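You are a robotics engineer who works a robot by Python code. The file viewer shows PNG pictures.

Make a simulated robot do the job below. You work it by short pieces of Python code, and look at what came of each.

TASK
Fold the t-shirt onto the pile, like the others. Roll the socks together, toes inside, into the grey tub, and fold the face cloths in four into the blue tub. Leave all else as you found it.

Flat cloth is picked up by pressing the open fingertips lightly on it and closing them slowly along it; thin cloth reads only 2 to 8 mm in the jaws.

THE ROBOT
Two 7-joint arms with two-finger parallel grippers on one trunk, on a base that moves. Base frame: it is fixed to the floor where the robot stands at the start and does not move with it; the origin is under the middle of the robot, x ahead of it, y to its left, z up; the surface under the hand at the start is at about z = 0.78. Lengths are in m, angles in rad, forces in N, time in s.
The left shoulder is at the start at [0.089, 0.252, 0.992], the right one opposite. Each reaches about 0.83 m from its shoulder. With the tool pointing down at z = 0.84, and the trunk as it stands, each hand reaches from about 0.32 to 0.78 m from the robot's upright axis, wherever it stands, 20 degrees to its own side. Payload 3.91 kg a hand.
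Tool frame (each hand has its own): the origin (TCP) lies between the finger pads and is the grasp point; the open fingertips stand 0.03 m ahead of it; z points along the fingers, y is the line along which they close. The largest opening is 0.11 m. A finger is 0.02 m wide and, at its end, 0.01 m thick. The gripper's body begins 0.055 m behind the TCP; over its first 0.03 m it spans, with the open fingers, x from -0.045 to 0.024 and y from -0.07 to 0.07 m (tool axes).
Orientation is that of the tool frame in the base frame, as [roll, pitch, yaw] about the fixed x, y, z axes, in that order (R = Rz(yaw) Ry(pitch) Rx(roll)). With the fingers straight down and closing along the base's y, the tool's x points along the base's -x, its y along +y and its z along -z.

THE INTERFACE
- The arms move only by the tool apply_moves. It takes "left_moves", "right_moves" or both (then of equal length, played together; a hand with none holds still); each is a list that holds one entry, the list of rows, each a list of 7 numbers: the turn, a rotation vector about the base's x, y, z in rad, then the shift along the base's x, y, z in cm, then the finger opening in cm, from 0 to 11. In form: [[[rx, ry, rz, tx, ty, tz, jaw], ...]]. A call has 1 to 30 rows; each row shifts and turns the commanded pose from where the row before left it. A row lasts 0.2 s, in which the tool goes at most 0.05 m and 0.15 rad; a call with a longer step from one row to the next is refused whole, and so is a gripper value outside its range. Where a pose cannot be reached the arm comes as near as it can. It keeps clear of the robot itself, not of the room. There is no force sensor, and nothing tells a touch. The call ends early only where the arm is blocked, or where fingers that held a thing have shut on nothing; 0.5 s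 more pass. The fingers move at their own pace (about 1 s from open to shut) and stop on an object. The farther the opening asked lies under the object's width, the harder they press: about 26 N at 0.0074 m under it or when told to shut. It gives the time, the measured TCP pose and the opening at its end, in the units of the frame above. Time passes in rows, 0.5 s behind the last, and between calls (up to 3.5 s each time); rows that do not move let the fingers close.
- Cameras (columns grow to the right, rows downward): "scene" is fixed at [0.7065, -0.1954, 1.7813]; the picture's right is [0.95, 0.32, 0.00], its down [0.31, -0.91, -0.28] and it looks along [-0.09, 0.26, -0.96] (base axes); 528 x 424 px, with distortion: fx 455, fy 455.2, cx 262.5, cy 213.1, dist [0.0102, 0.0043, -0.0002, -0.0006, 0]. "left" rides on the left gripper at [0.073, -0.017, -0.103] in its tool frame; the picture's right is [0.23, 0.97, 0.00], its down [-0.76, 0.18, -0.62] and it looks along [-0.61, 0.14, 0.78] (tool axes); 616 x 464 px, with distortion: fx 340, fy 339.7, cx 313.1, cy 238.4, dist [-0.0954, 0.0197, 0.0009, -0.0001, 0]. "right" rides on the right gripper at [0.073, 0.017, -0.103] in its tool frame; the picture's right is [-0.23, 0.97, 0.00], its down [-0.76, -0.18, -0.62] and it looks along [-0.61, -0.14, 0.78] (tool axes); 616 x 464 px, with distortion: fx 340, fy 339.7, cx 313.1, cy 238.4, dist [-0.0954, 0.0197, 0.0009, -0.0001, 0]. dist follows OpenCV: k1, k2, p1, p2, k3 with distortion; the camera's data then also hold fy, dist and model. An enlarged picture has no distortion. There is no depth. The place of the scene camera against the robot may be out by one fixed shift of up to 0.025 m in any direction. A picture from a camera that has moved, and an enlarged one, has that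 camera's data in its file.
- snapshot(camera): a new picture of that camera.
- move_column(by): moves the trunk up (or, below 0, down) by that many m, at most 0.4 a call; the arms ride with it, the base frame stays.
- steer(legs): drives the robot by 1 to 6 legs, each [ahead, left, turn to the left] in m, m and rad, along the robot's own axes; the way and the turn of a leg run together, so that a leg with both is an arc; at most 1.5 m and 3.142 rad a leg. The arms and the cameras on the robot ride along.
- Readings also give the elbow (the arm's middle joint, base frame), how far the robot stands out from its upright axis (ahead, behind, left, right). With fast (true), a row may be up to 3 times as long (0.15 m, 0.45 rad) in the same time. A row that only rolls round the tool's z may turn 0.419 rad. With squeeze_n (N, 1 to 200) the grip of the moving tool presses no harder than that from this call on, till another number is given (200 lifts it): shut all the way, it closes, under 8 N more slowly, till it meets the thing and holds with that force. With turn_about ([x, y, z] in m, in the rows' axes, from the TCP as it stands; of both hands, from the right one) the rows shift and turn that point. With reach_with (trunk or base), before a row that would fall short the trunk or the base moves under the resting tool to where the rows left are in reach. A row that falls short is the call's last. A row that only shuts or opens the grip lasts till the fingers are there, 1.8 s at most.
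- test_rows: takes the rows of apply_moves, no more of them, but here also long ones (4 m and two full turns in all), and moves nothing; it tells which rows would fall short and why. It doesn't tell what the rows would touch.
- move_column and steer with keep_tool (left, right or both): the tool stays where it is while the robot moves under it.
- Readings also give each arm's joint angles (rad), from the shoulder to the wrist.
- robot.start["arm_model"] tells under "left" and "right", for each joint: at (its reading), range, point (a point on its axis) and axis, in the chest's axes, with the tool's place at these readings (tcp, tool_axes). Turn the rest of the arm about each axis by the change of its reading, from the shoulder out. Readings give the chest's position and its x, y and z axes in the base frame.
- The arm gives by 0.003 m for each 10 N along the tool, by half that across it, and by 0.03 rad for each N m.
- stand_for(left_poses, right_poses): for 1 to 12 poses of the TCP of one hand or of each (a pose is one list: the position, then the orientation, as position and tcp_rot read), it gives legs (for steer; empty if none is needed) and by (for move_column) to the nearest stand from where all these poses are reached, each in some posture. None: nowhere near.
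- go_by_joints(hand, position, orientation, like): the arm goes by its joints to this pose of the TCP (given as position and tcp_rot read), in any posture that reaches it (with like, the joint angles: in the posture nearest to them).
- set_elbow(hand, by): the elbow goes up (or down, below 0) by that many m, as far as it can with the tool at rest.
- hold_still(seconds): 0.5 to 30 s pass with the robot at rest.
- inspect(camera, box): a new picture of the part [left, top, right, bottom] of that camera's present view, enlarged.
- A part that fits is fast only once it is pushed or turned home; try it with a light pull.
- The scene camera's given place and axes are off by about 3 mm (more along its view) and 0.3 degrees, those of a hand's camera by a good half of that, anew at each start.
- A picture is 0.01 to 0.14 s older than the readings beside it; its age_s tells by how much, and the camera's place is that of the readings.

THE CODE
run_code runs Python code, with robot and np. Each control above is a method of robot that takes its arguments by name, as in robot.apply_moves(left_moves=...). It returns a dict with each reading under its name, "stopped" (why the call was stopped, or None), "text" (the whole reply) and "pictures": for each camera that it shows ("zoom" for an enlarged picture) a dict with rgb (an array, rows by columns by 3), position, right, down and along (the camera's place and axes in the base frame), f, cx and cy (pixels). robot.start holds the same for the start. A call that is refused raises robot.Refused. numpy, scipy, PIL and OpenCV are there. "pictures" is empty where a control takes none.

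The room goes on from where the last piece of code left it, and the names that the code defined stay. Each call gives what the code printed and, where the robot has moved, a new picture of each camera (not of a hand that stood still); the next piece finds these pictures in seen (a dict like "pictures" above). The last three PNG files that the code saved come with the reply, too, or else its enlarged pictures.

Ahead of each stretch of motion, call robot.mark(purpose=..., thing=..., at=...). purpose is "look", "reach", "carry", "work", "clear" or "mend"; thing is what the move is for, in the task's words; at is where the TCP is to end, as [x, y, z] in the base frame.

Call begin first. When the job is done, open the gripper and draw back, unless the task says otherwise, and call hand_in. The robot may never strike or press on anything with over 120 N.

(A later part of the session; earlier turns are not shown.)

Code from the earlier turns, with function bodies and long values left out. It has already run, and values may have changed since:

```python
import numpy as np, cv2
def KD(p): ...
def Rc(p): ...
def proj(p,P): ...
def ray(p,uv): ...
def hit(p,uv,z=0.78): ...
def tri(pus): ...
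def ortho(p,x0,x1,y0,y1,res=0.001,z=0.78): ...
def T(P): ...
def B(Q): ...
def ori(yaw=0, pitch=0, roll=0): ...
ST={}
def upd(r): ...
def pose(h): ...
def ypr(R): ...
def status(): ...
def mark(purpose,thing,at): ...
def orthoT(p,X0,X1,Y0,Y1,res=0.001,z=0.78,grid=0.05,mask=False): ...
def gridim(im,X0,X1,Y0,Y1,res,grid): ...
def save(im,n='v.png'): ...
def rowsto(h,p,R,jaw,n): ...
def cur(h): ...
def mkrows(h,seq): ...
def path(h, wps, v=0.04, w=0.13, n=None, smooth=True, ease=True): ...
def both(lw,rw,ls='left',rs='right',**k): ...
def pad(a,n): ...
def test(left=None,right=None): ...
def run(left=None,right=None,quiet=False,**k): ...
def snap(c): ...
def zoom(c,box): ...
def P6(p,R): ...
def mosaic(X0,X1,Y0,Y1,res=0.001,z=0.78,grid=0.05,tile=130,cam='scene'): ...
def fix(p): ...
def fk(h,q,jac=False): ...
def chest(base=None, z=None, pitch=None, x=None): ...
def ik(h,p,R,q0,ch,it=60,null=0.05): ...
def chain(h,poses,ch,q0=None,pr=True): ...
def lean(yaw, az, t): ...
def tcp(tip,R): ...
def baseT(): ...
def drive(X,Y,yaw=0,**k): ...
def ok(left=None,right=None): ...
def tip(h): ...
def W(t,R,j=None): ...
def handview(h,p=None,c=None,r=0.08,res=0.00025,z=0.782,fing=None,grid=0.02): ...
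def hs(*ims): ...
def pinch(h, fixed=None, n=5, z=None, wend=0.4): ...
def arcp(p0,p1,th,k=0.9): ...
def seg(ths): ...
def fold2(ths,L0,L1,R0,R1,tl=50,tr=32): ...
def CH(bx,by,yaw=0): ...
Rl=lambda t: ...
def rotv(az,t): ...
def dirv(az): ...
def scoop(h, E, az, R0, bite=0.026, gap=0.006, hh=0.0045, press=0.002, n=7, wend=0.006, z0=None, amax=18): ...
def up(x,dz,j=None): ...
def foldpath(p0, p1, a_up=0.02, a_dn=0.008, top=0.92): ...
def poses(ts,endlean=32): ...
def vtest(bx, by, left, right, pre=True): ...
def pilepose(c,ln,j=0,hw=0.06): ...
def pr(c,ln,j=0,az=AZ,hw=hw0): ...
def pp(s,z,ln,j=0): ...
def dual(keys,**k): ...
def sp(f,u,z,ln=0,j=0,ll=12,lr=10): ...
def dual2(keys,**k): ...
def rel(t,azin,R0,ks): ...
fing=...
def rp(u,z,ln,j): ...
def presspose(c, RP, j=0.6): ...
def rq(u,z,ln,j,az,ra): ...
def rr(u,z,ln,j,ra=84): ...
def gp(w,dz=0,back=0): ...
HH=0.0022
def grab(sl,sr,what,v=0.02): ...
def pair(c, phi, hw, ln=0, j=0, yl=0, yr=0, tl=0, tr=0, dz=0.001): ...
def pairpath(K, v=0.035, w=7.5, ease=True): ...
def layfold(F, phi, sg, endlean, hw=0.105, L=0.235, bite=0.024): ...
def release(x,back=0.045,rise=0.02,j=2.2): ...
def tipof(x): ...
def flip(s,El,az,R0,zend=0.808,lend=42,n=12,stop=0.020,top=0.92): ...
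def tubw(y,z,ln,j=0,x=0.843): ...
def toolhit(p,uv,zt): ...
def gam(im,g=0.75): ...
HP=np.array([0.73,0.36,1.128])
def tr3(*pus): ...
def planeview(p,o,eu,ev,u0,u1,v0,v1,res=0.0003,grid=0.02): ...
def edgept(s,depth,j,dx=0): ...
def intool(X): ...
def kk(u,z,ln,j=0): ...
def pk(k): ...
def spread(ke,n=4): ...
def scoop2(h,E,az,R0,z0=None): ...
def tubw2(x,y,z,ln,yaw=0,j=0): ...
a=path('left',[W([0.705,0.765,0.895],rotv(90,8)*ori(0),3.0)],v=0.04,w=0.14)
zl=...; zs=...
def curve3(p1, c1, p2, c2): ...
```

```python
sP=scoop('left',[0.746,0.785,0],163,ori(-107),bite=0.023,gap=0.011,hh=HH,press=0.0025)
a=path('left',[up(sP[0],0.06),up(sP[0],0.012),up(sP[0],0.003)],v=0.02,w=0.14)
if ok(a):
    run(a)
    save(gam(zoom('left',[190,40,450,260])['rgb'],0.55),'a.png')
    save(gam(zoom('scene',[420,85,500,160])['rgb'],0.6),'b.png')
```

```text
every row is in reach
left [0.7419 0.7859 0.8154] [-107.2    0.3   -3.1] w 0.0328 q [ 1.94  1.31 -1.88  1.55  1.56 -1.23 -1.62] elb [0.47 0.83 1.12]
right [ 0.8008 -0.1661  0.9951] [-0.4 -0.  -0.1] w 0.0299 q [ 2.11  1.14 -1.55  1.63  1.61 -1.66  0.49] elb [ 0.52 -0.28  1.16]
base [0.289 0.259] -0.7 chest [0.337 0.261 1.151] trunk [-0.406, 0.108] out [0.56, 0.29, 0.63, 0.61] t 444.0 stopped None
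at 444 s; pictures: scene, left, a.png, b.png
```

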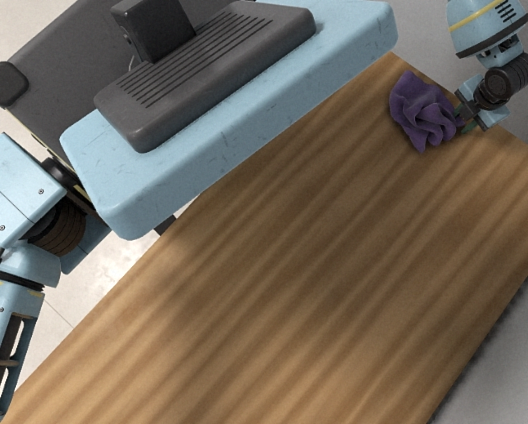

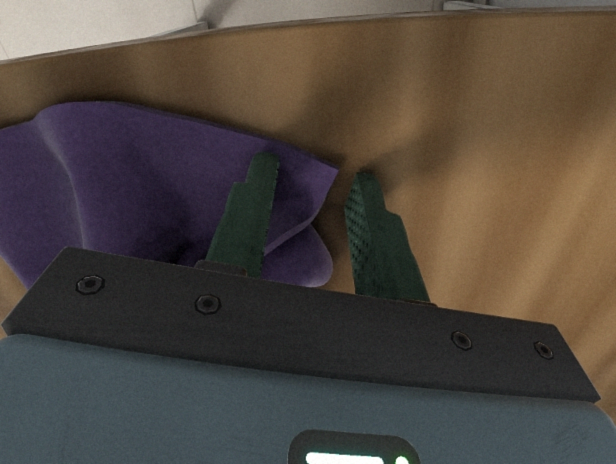

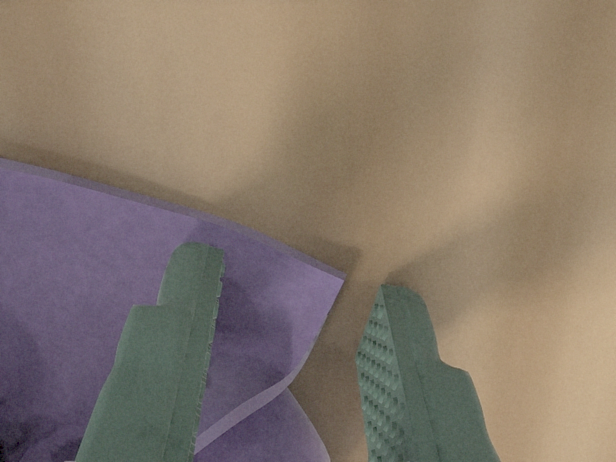

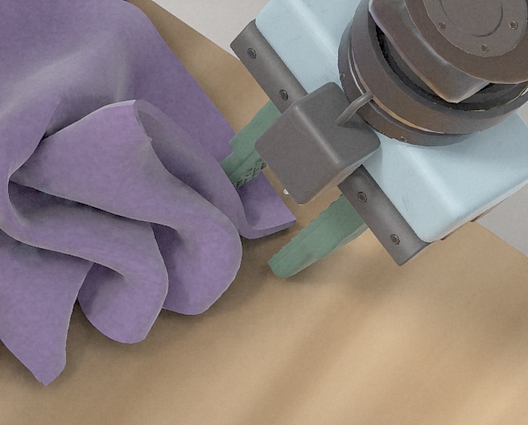

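```python
run([sP[0]]+sP[1:]+[sP[-1]]);print(tip('left'))
save(gam(zoom('left',[200,70,440,250])['rgb'],0.55),'a.png')
```

```text
left off by [ 0.0015 -0.0012  0.0037] 0.002
left [0.7329 0.7883 0.8146] [-1.07e+02 -1.00e-01 -9.00e+00] w 0.0073 q [ 1.94  1.28 -1.89  1.52  1.56 -1.33 -1.61] elb [0.48 0.82 1.12]
right [ 0.8009 -0.1662  0.9949] [-0.4 -0.  -0.1] w 0.0299 q [ 2.11  1.14 -1.55  1.63  1.61 -1.66  0.49] elb [ 0.52 -0.28  1.16]
base [0.289 0.259] -0.7 chest [0.337 0.261 1.151] trunk [-0.406, 0.108] out [0.56, 0.29, 0.62, 0.61] t 451.2 stopped None
[0.72840175 0.78968553 0.78496713]
at 451 s; pictures: scene, left, a.png
```

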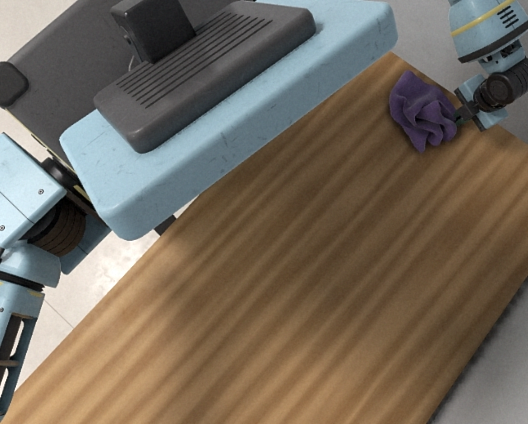

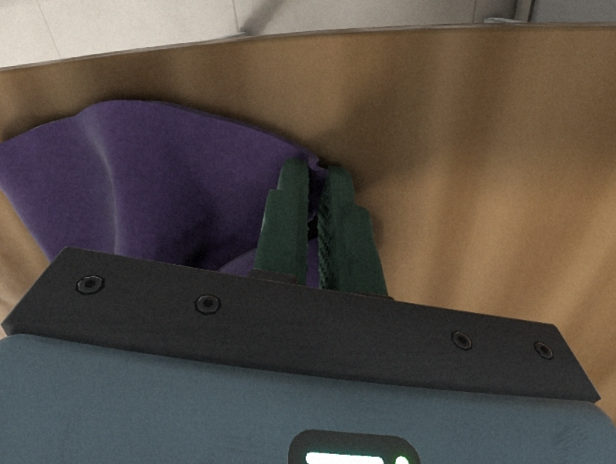

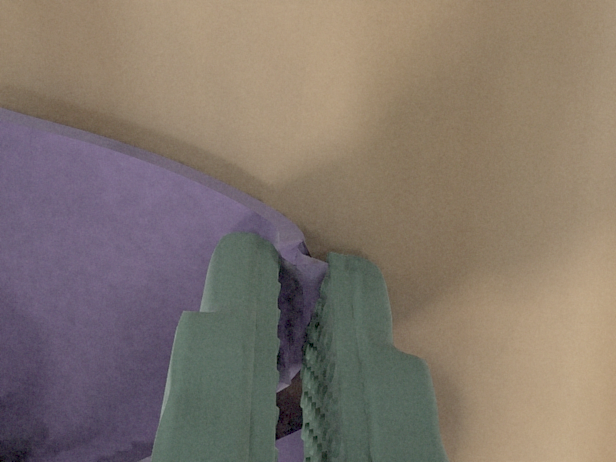

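```python
lw=[W([0.715,0.775,0.87],rotv(163,4)*ori(-105),0),W([0.70,0.70,1.0],rotv(-90,3)*ori(-100),0),W([0.72,0.52,1.10],rotv(-90,5)*ori(-95),0),W(HP,rotv(-90,2)*ori(-90),0)]
rw=[W([0.76,-0.05,0.96],rotv(90,25)*ori(45),3.4),W([0.73,0.09,0.95],rotv(90,62)*ori(90),3.6)]
a,b=both(lw,rw,v=0.032)
if ok(a,b):
    mark('carry','face cloth (purple)',a[-1][0]);run(a,b)
    zr=zoom('right',[200,20,460,300]);zl=zoom('left',[200,0,470,200]);zs=zoom('scene',[300,180,430,300])
    save(gam(hs(zr['rgb'],zl['rgb']),0.6),'a.png');save(gam(zs['rgb'],0.6),'b.png')
```

```text
every row is in reach
left [0.7299 0.3604 1.1581] [-90.    2.2   0.1] w 0.0039 q [ 2.5   0.52 -1.53  1.78  2.04 -1.71 -0.26] elb [0.63 0.65 1.28]
right [0.7303 0.0626 0.9638] [90.2 61.9 -0.1] w 0.036 q [ 1.59  1.21 -1.32  1.97  2.37 -0.87 -1.25] elb [ 0.49 -0.29  1.09]
base [0.289 0.259] -0.7 chest [0.337 0.261 1.151] trunk [-0.406, 0.108] out [0.5, 0.29, 0.45, 0.62] t 456.4 stopped None
at 456 s; pictures: scene, right, left, a.png, b.png
```

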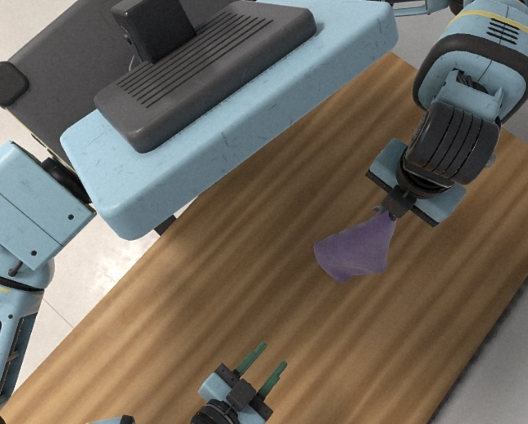

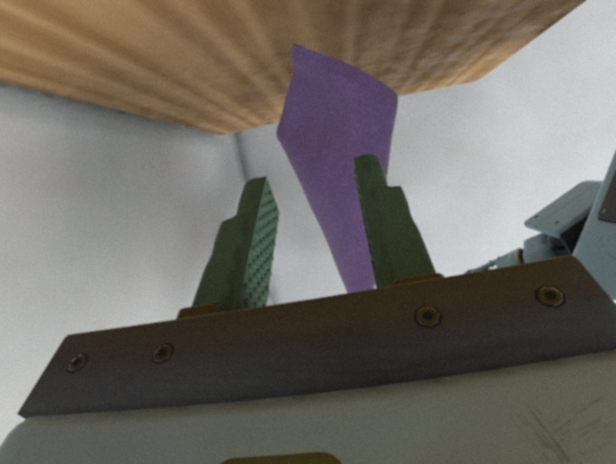

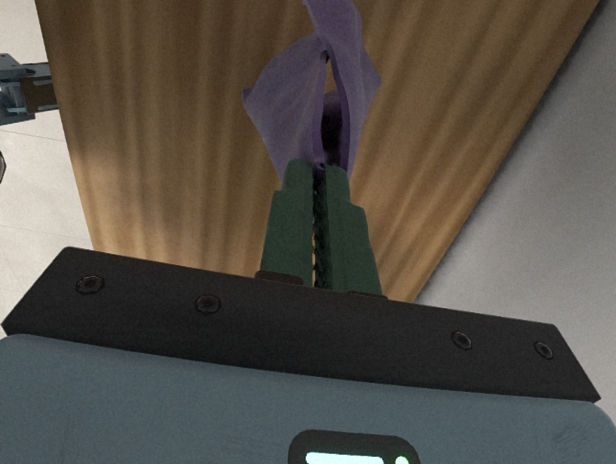

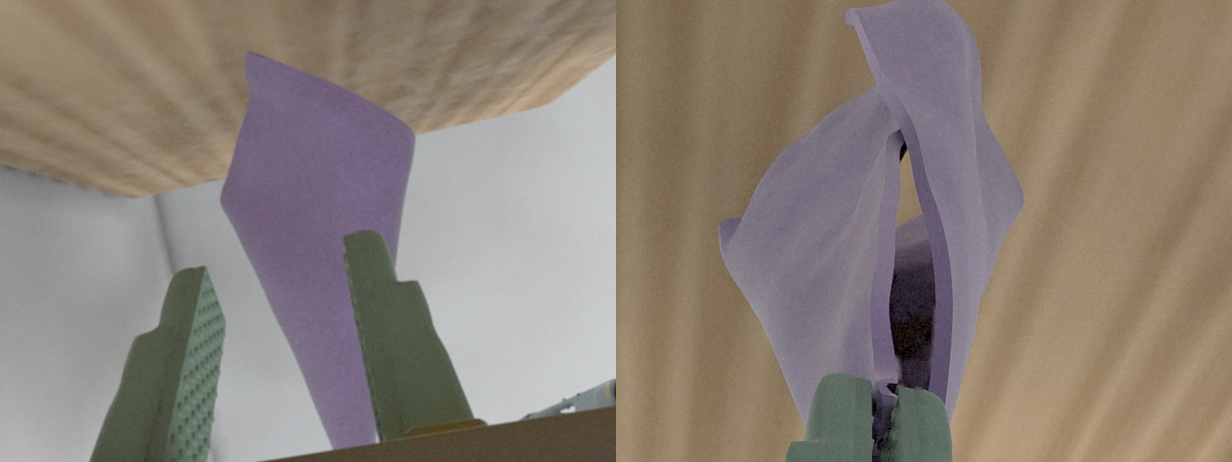

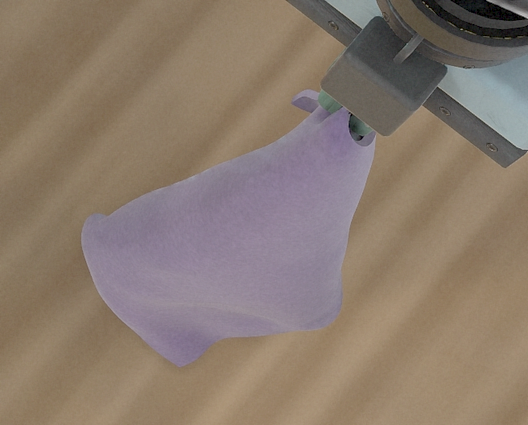

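```python
HP2=np.array([0.82,0.37,1.14])
lw=[W(HP2,rotv(0,42)*ori(-180),0)]
rw=[W([0.83,0.14,0.965],rotv(97,68)*ori(97),3.4)]
a,b=both(lw,rw,v=0.03,w=0.10)
chain('left',[a[len(a)//2],a[-1]],CH(0.289,0.26,0));
if ok(a,b):
    mark('reach','face cloth (purple), next corner',[0.82,0.28,0.94]);run(a,b)
    zr=zoom('right',[190,10,450,300]);zl=zoom('left',[200,150,470,400]);zs=zoom('scene',[330,220,460,340])
    save(gam(hs(zr['rgb'],zl['rgb']),0.6),'a.png');save(gam(zs['rgb'],0.6),'b.png')
```

```text
l [0.77 0.37 1.16] [-134.  -21.   10.] q [ 2.58  0.47 -1.61  1.87  1.7  -1.7  -1.01] err 0.000 margin 0.31 j6 elb [0.62 0.64 1.3 ]
l [0.8  0.37 1.16] [-180.  -42.    0.] q [ 2.45  0.59 -1.52  2.05  1.29 -1.58 -1.69] err 0.000 margin 0.43 j6 elb [0.62 0.67 1.26]
every row is in reach
left [0.8008 0.3696 1.1618] [180.  -42.2   0. ] w 0.0034 q [ 2.51  0.59 -1.6   2.06  1.31 -1.52 -1.66] elb [0.62 0.67 1.28]
right [0.8331 0.1114 0.9758] [97.3 68.1 -0.3] w 0.033 q [ 1.65  0.82 -1.28  1.46  2.47 -1.12 -1.4 ] elb [ 0.59 -0.22  1.06]
base [0.289 0.259] -0.7 chest [0.336 0.261 1.152] trunk [-0.406, 0.108] out [0.62, 0.29, 0.47, 0.55] t 463.8 stopped None
at 464 s; pictures: scene, right, left, a.png, b.png
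```

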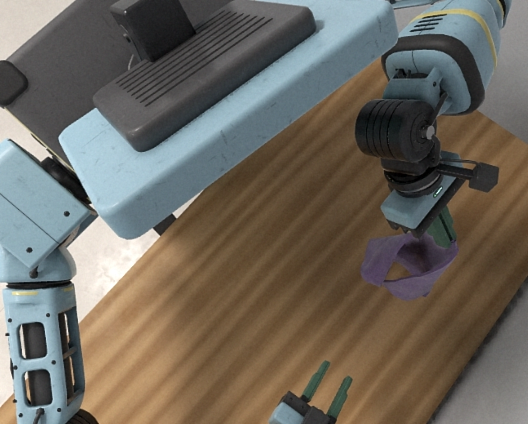

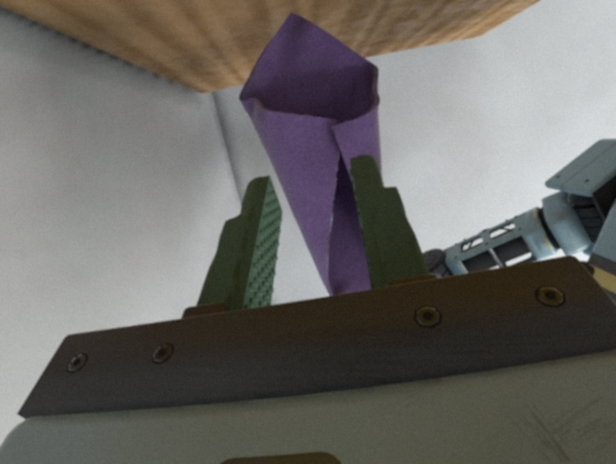

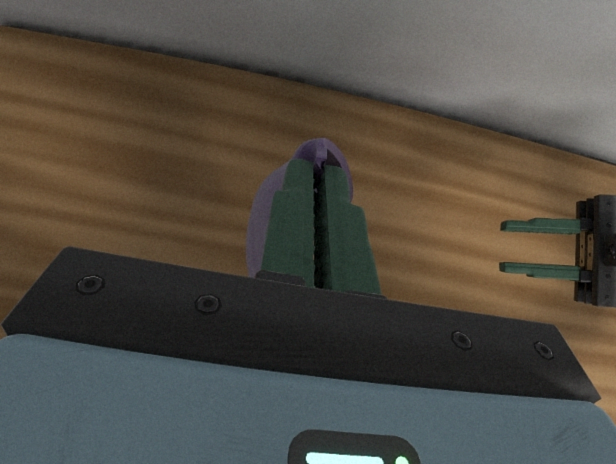

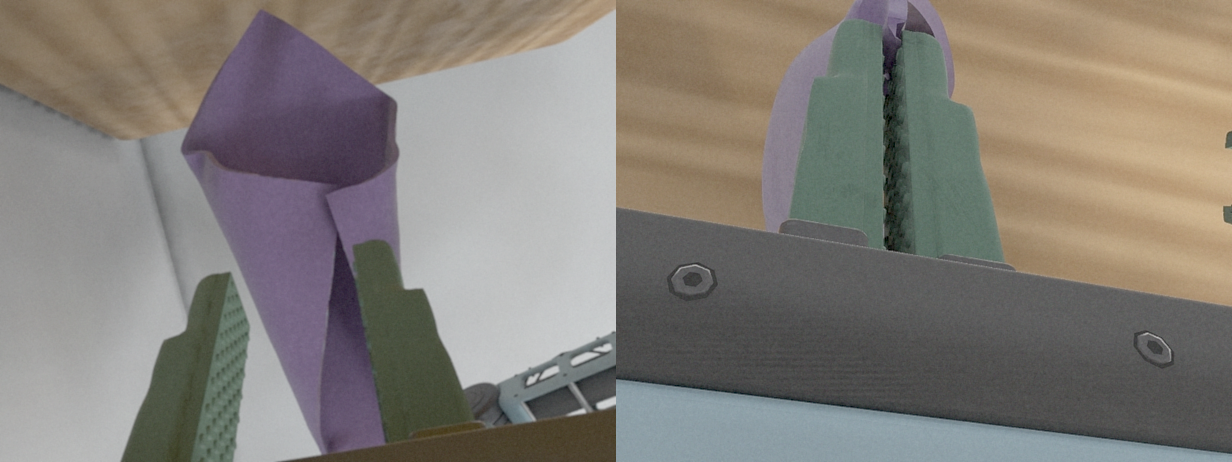

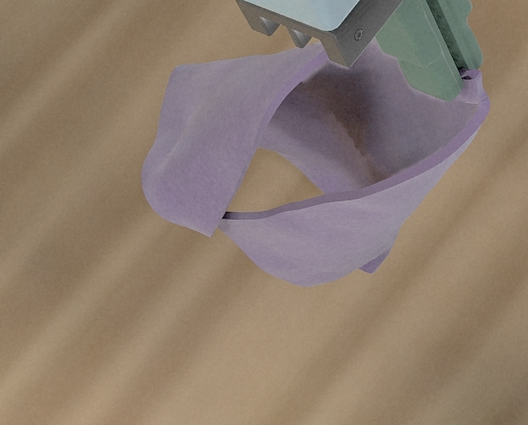

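```python
A=tr3((zr,[327,194]),(zs,[211,237]))
HP2=np.array([0.82,0.38,1.14])
lw=[W(HP2,rotv(-25,52)*ori(-205),0)]
rw=[W([0.825,0.20,0.975],rotv(118,68)*ori(118),3.6)]
a,b=both(lw,rw,v=0.02,w=0.08)
chain('left',[a[-1]],CH(0.289,0.26,0));chain('right',[b[-1],W([0.76,0.32,0.92],rotv(120,72)*ori(120))],CH(0.289,0.26,0))
if ok(a,b):
    run(a,b)
    zr=zoom('right',[190,10,450,300]);zs=zoom('scene',[325,210,455,330])
    save(gam(zr['rgb'],0.6),'a.png');save(gam(zs['rgb'],0.6),'b.png')
```

```text
[0.8049 0.3013 0.9388] [[-7.9, 3.0], [-8.4, -5.0]]
l [0.8  0.39 1.16] [155. -52.   0.] q [ 2.24  0.85 -1.35  2.21  1.16 -1.27 -2.13] err 0.000 margin 0.30 j4 elb [0.59 0.74 1.2 ]
r [0.84 0.18 0.99] [118.  68.   0.] q [ 1.55  0.41 -0.89  1.12  2.16 -1.63 -1.39] err 0.000 margin 0.37 j6 elb [ 0.64 -0.1   1.02]
r [0.77 0.3  0.93] [120.  72.   0.] q [ 1.34  0.23 -0.87  1.28  2.   -1.45 -1.33] err 0.000 margin 0.56 j6 elb [ 0.62 -0.05  0.95]
every row is in reach
left [0.7987 0.389  1.1587] [ 1.549e+02 -5.230e+01 -1.000e-01] w 0.0032 q [ 2.44  0.87 -1.57  2.22  1.19 -1.15 -2.06] elb [0.58 0.75 1.24]
right [0.8371 0.175  0.9857] [ 1.181e+02  6.800e+01 -1.000e-01] w 0.036 q [ 1.75  0.5  -1.32  1.13  2.49 -1.48 -1.54] elb [ 0.65 -0.13  1.07]
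base [0.289 0.259] -0.7 chest [0.337 0.261 1.151] trunk [-0.406, 0.108] out [0.69, 0.29, 0.55, 0.46] t 468.4 stopped None
at 468 s; pictures: scene, right, left, a.png, b.png
```

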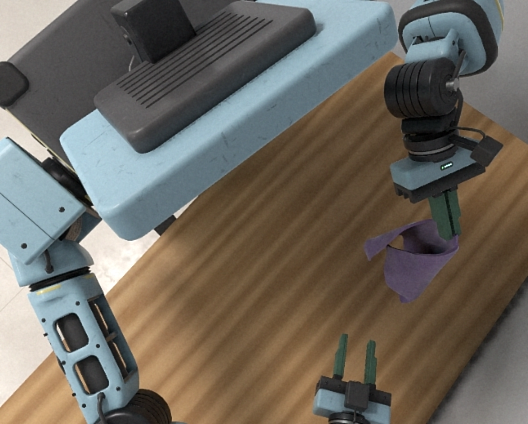

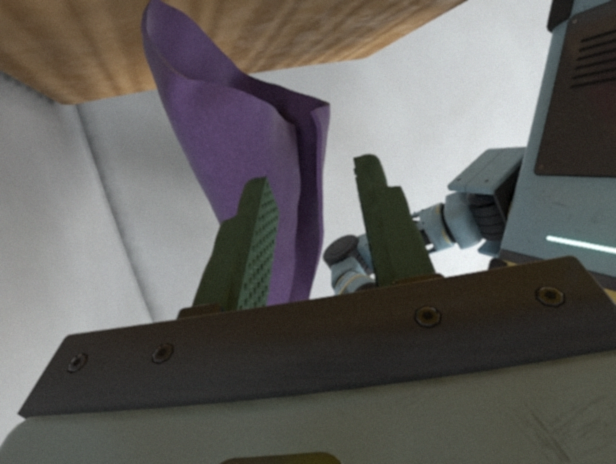

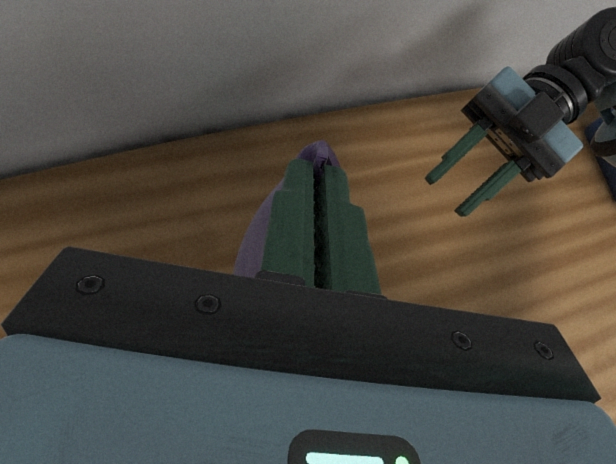

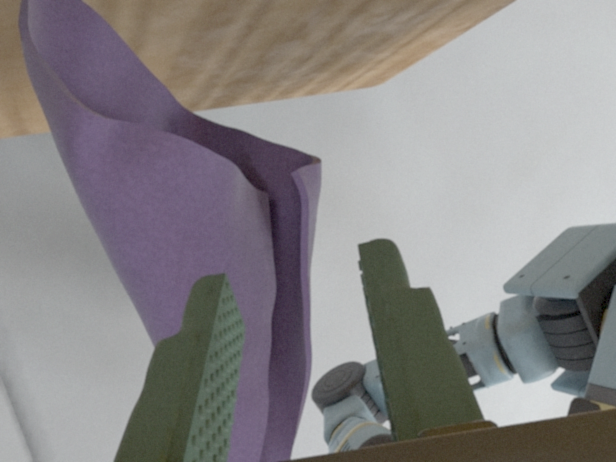

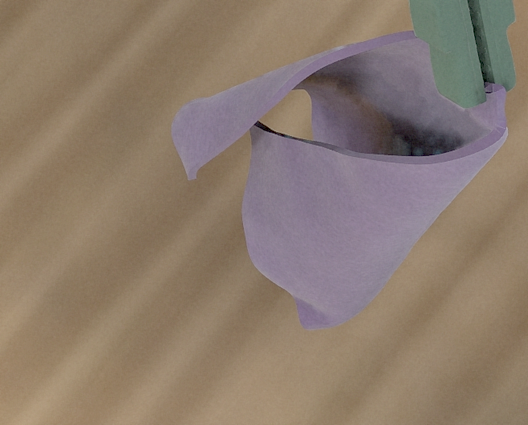

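```python
A=tr3((zr,[293,174]),(zs,[193,180]))
def curve3b(p1,c1,p2,c2,t0=0.15,t1=0.45):
    if abs(p2['position'][2]-1.78)<0.05: p2=fix(p2)
    c2=np.array(c2,float);s=np.r_[0,np.cumsum(np.linalg.norm(np.diff(c2,axis=0),axis=1))];t=np.linspace(0,s[-1],300);D=np.c_[np.interp(t,s,c2[:,0]),np.interp(t,s,c2[:,1])];out=[]
    for u in c1:
        X=p1['position']+np.linspace(t0,t1,400)[:,None]*ray(p1,[u]);pr=proj(p2,X)
        d=np.linalg.norm(pr[:,None]-D[None],axis=2).min(1);k=d.argmin();print(u,T(X[k]).round(4),round(d[k],1));out.append(T(X[k]))
    return np.array(out)
Ed=curve3b(zr,[[293,174],[300,200],[303,250],[305,310],[305,380],[293,440]],zs,[[193,180],[198,166],[250,122],[300,85],[350,52],[410,33]])
Lw=curve3b(zr,[[300,168],[312,164],[320,162]],zs,[[190,178],[178,150],[172,125],[185,103]])
```

```text
[0.7645 0.3288 0.9347] [[-4.2, 1.9], [-4.7, -1.0]]
[293, 174] [0.7623 0.3281 0.9343] 9.6
[300, 200] [0.7629 0.3243 0.9482] 6.7
[303, 250] [0.7631 0.3338 0.9747] 0.4
[305, 310] [0.7651 0.345  1.0102] 0.4
[305, 380] [0.7693 0.3601 1.0575] 0.2
[293, 440] [0.7805 0.3804 1.1038] 0.1
[300, 168] [0.7531 0.3377 0.931 ] 0.1
[312, 164] [0.7403 0.3482 0.9291] 0.4
[320, 162] [0.7361 0.3461 0.929 ] 9.4
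at 468 s; pictures: none, as the robot has not moved
```

```python
ee=np.array([0.02,0.2,1]);ee/=np.linalg.norm(ee);Ar=np.array([0.7625,0.3255,0.934])
AZr=124;Rr=rotv(AZr,75)*ori(AZr);nn=Rr.apply([0,0,1]);lat=dirv(AZr-90)
def edgept(s,depth,j,dl=0): return W(Ar+ee*s+nn*depth+lat*dl,Rr,j)
a=path('right',[edgept(0.022,-0.05,2.8,-0.007),edgept(0.019,-0.008,2.8,-0.007)],v=0.025)
if ok(None,a):
    run(None,a)
    zr=zoom('right',[190,40,430,300]);zs=zoom('scene',[325,215,425,305])
    save(gam(zr['rgb'],0.6),'a.png');save(gam(zs['rgb'],0.6),'b.png')
```

```text
every row is in reach
left [0.799  0.3893 1.1586] [ 1.551e+02 -5.230e+01 -1.000e-01] w 0.0032 q [ 2.44  0.87 -1.57  2.22  1.19 -1.15 -2.06] elb [0.58 0.75 1.24]
right [0.7768 0.2944 0.9618] [124.4  75.   -0.4] w 0.0291 q [ 1.62  0.32 -1.28  1.23  2.45 -1.33 -1.5 ] elb [ 0.65 -0.07  1.02]
base [0.289 0.259] -0.7 chest [0.337 0.261 1.151] trunk [-0.406, 0.108] out [0.65, 0.29, 0.55, 0.41] t 473.6 stopped None
at 474 s; pictures: scene, right, a.png, b.png
```

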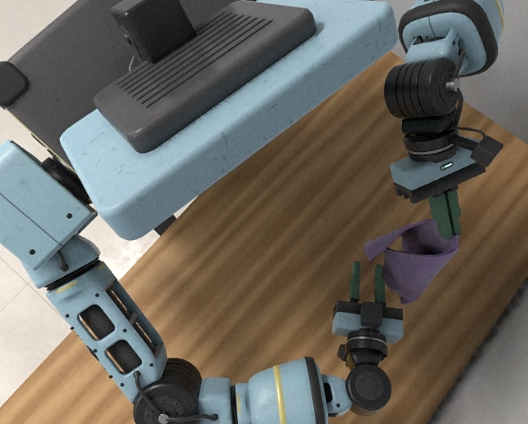

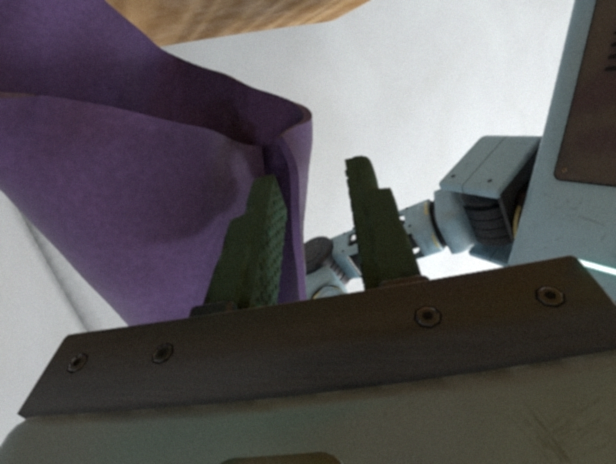

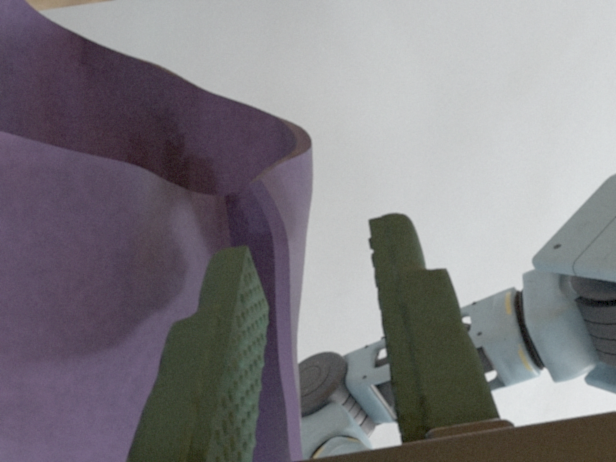

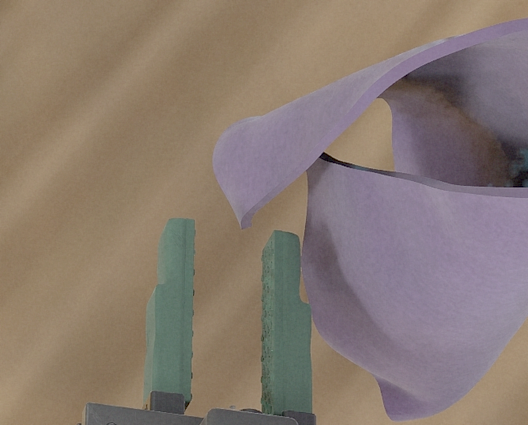

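```python
zr0=zr
a=path('right',[edgept(0.018,0.021,2.8,-0.007)],n=3)
if ok(None,a):
    run(None,a)
    zr=zoom('right',[190,60,430,300]);zs=zoom('scene',[325,215,425,305])
    save(gam(zr['rgb'],0.6),'a.png');save(gam(zs['rgb'],0.6),'b.png')
```

```text
every row is in reach
left [0.799  0.3894 1.1586] [ 1.551e+02 -5.230e+01 -1.000e-01] w 0.0032 q [ 2.44  0.87 -1.57  2.22  1.19 -1.15 -2.06] elb [0.58 0.75 1.24]
right [0.7617 0.3172 0.9534] [124.4  75.   -0.5] w 0.0291 q [ 1.59  0.29 -1.28  1.26  2.42 -1.27 -1.48] elb [ 0.65 -0.06  1.01]
base [0.289 0.259] -0.7 chest [0.337 0.261 1.151] trunk [-0.406, 0.108] out [0.63, 0.29, 0.55, 0.4] t 474.6 stopped None
at 475 s; pictures: scene, right, a.png, b.png
```

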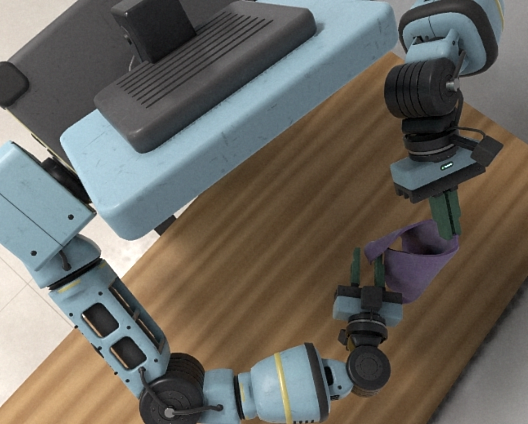

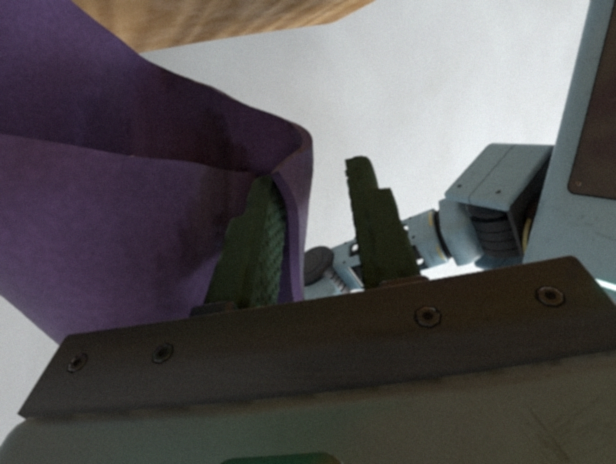

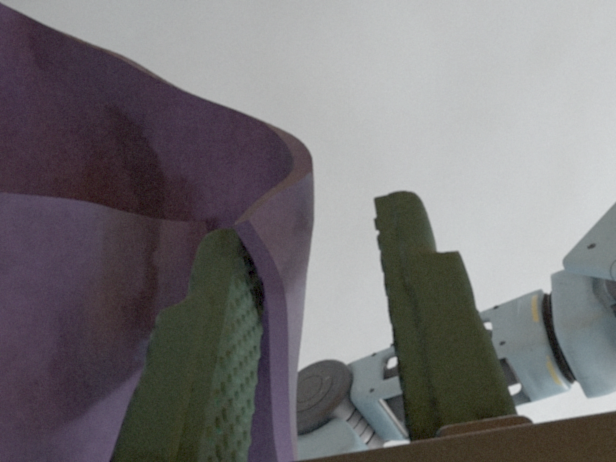

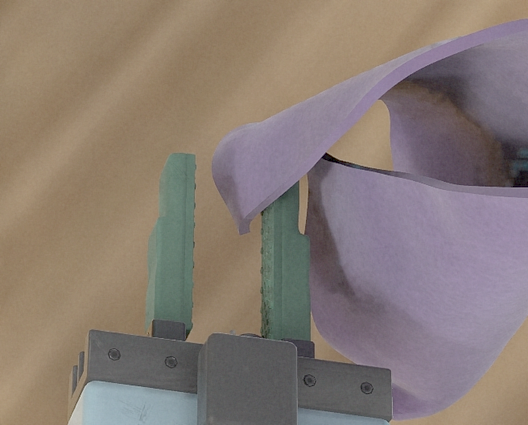

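```python
x=cur('right')
cl=[(x[0]+lat*0.001,x[1],1.6),(x[0]+lat*0.002,x[1],0.5)]+[(x[0]+lat*0.002,x[1],0)]*3
run(None,cl,quiet=True);print('w',ST['right_width'])
PHI=90;dF=dirv(0);dL=dirv(90);F=np.array([0.745,0.29,0]);hw=0.108;TL=5
if ST['right_width']>0.001:
    a,b=spread(kk(-0.055,1.055,-3));print(len(a),len(b))
    if ok(a,b):
        mark('work','face cloth (purple)',b[-1][0]);run(a,b)
        zs=zoom('scene',[300,160,410,255]);save(gam(zs['rgb'],0.6),'a.png')
        save(gam(hs(zoom('left',[200,0,430,220])['rgb'],zoom('right',[200,0,430,220])['rgb']),0.6),'b.png')
```

```text
w 0.0031
span 0.211 0.216
20 20
every row is in reach
left [0.6923 0.4004 1.0857] [-89.5   5.1  -2.9] w 0.0031 q [ 2.41  0.72 -1.6   2.06  2.   -1.56 -0.22] elb [0.61 0.71 1.24]
right [0.6906 0.1824 1.0845] [90.3 -0.3  2.9] w 0.0029 q [ 2.45  0.48 -1.65  1.95  2.02 -1.56 -0.13] elb [ 0.63 -0.12  1.27]
base [0.289 0.259] -0.7 chest [0.336 0.261 1.152] trunk [-0.406, 0.108] out [0.46, 0.29, 0.51, 0.44] t 480.5 stopped None
at 481 s; pictures: scene, right, left, a.png, b.png
```

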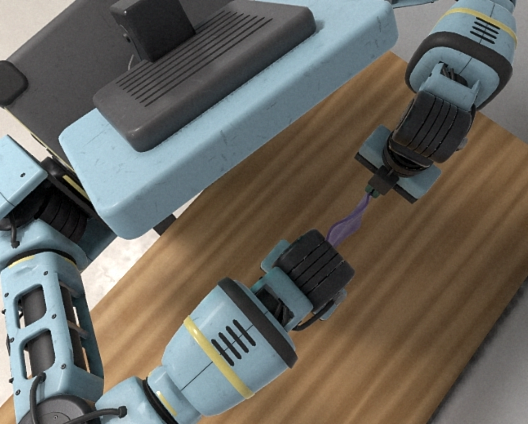

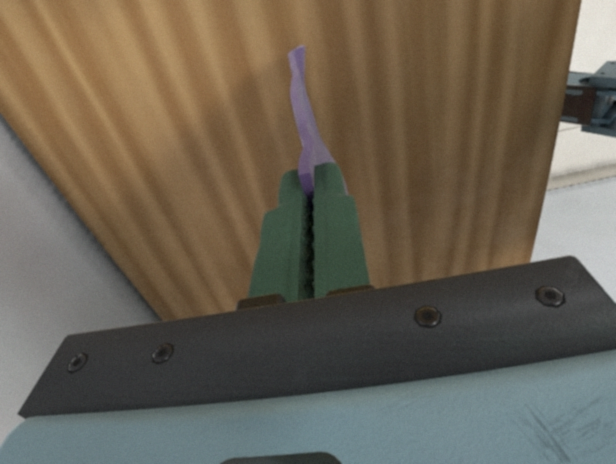

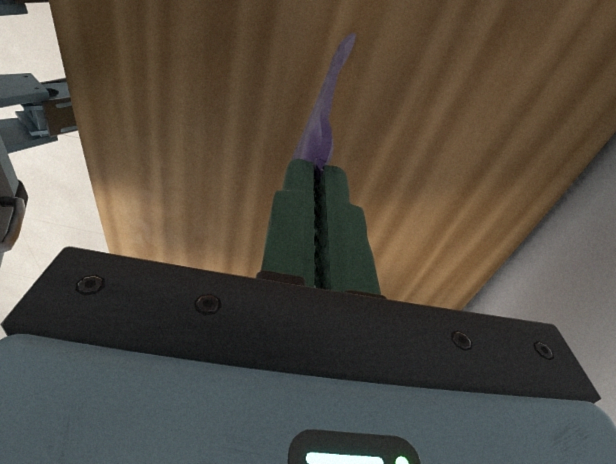

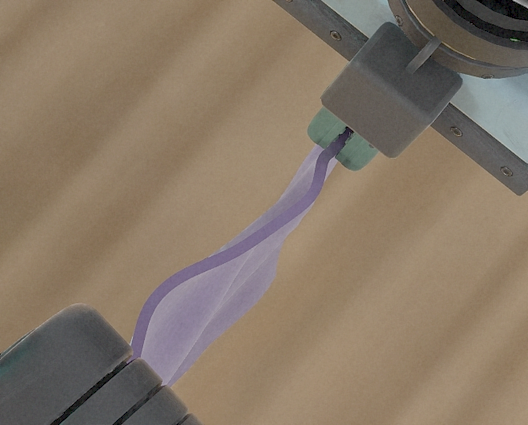

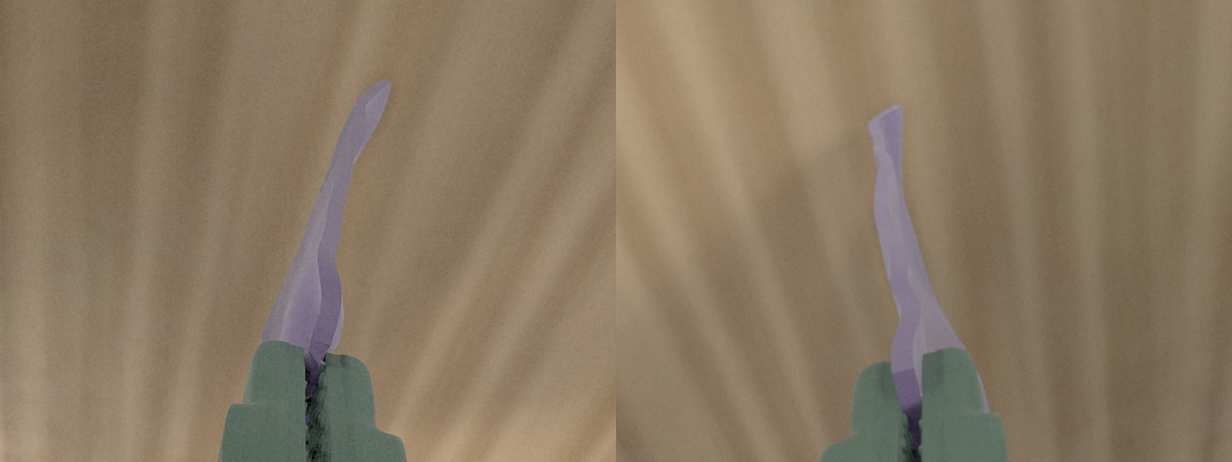

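```python
k0=kk(-0.055,1.055,-3)+[0.001]
hw=0.113
K1=[k0]+[k+[0.004] for k in [kk(-0.04,1.014,-6),kk(0.02,0.994,-10),kk(0.085,0.947,-8),kk(0.135,0.902,0)]]
a,b=pairpath(K1,v=0.025)
if ok(a,b):
    run(a,b)
    save(gam(mosaic(0.66,0.95,0.10,0.48,0.0004,z=0.784,grid=0.02,tile=90),0.6),'a.png')
```

```text
every row is in reach
left [0.8809 0.405  0.936 ] [-89.8   5.1  -0.2] w 0.0031 q [ 2.1   0.48 -1.74  1.37  1.72 -1.38 -0.7 ] elb [0.66 0.64 1.16]
right [0.8791 0.1772 0.9282] [90.3 -0.1  0.1] w 0.0029 q [ 2.14  0.26 -1.84  1.25  1.75 -1.38 -0.62] elb [ 0.68 -0.05  1.17]
base [0.289 0.259] -0.7 chest [0.336 0.261 1.152] trunk [-0.406, 0.108] out [0.65, 0.29, 0.45, 0.39] t 485.0 stopped None
at 485 s; pictures: scene, right, left, a.png
```

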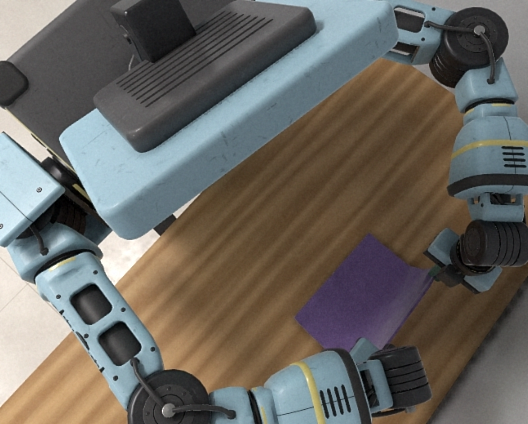

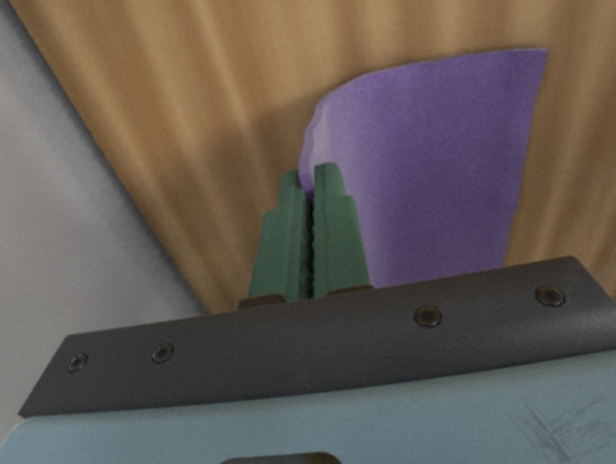

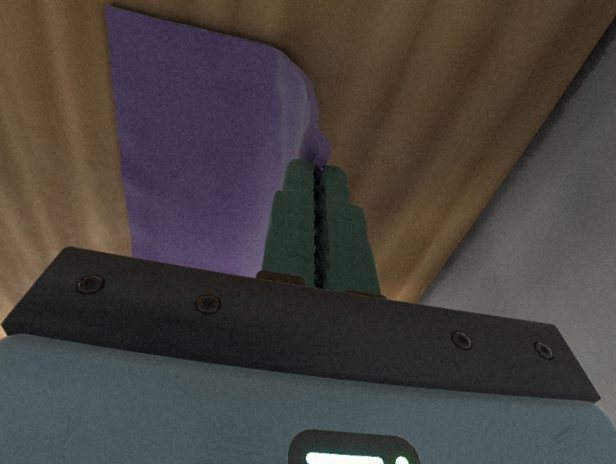

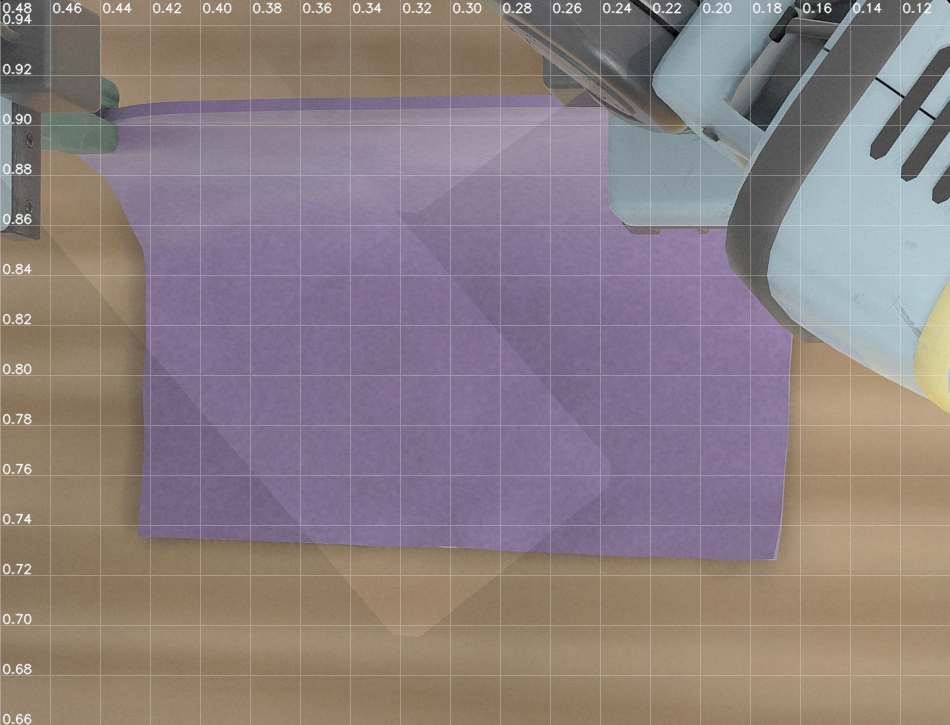

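```python
k0=K1[-1]
PHI=88.2;dF=dirv(-1.8);dL=dirv(88.2);F=np.array([0.7305,0.299,0])
K2=[k0]+[k+[d] for k,d in [(kk(0.112,0.887,14),0.004),(kk(0.06,0.851,30),0.003),(kk(0.029,0.819,40),0.002),(kk(0.018,0.805,42),0.001)]]
a,b=pairpath(K2,v=0.022)
if ok(a,b):
    run(a,b)
    save(gam(mosaic(0.66,0.90,0.10,0.48,0.0004,z=0.786,grid=0.02,tile=90),0.6),'a.png')
```

```text
every row is in reach
left [0.7326 0.4141 0.8285] [-94.8   4.   42.1] w 0.0029 q [ 1.84  0.76 -2.04  2.31  0.28 -1.29  0.29] elb [0.61 0.72 1.08]
right [0.7237 0.1859 0.8265] [ 88.4  -0.1 -42. ] w 0.0029 q [ 2.02  0.29 -2.19  2.18  0.53 -1.47  0.65] elb [ 0.68 -0.06  1.13]
base [0.289 0.259] -0.7 chest [0.336 0.261 1.152] trunk [-0.406, 0.108] out [0.47, 0.29, 0.54, 0.4] t 487.5 stopped None
at 488 s; pictures: scene, right, left, a.png
```

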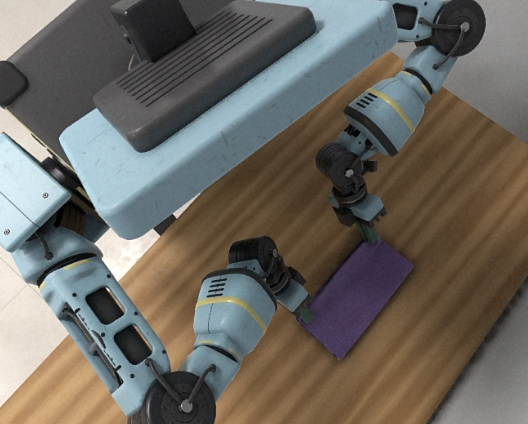

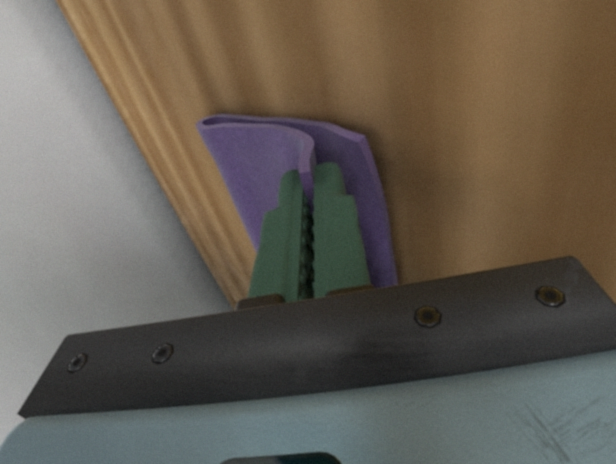

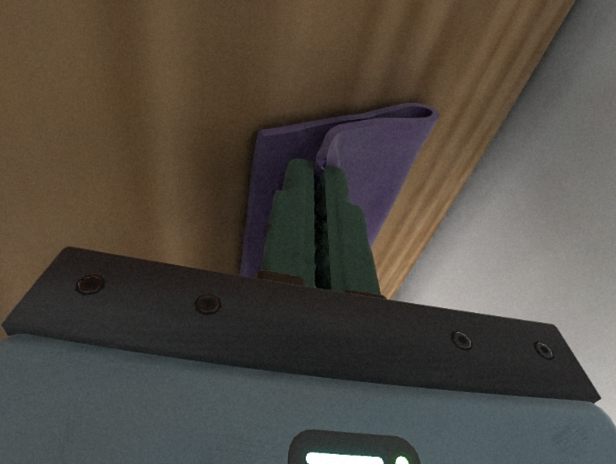

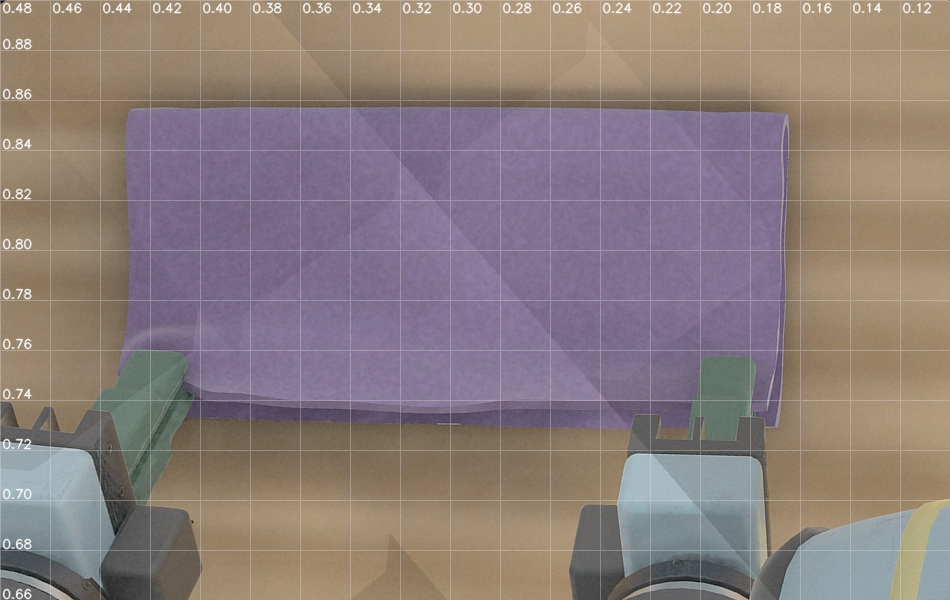

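```python
l0,r0=cur('left'),cur('right')
l0=(l0[0]+[0.0,-0.001,-0.002],l0[1],0);r0=(r0[0]+[0.0,-0.001,-0.002],r0[1],0)
ra,rb=[l0]+release(l0,j=1.8,back=0.03,rise=0.01),[r0]+release(r0,j=1.8,back=0.04,rise=0.012)
n=max(len(ra),len(rb));ra,rb=pad(ra,n),pad(rb,n)
s2=scoop2('right',[0.789,0.168,0],88,ori(-2),z0=0.781)
a,b=both([W([0.725,0.43,0.87],rotv(0,25)*ori(-90),2.8),W([0.71,0.47,0.93],rotv(0,5)*ori(-90),3.0)],[up(s2[0],0.05)],ls=ra[-1],rs=rb[-1],v=0.04,w=0.14)
if ok(ra+a,rb+b):
    mark('clear','face cloth (purple)',ra[-1][0]);run(ra,rb,quiet=True)
    mark('reach','face cloth (purple)',s2[0][0]);run(a,b)
    save(gam(handview('right',c=[0.795,0.20],r=0.08,res=0.00022,z=0.785,fing=fing(s2[0])),0.6),'a.png')
    save(gam(mosaic(0.66,0.90,0.10,0.48,0.0004,z=0.786,grid=0.02,tile=90),0.6),'b.png')
```

```text
every row is in reach
left [0.708  0.4693 0.96  ] [-89.9   0.1   4.9] w 0.0299 q [ 2.23  0.91 -1.79  2.22  1.56 -1.43 -0.26] elb [0.58 0.76 1.18]
right [0.7881 0.1744 0.862 ] [-2.  -0.   7.9] w 0.0362 q [ 1.83  0.5  -1.59  1.71  1.43 -1.35  1.24] elb [ 0.65 -0.13  1.08]
base [0.289 0.259] -0.7 chest [0.336 0.261 1.153] trunk [-0.406, 0.108] out [0.55, 0.29, 0.56, 0.45] t 493.1 stopped None
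at 493 s; pictures: scene, right, left, a.png, b.png
```

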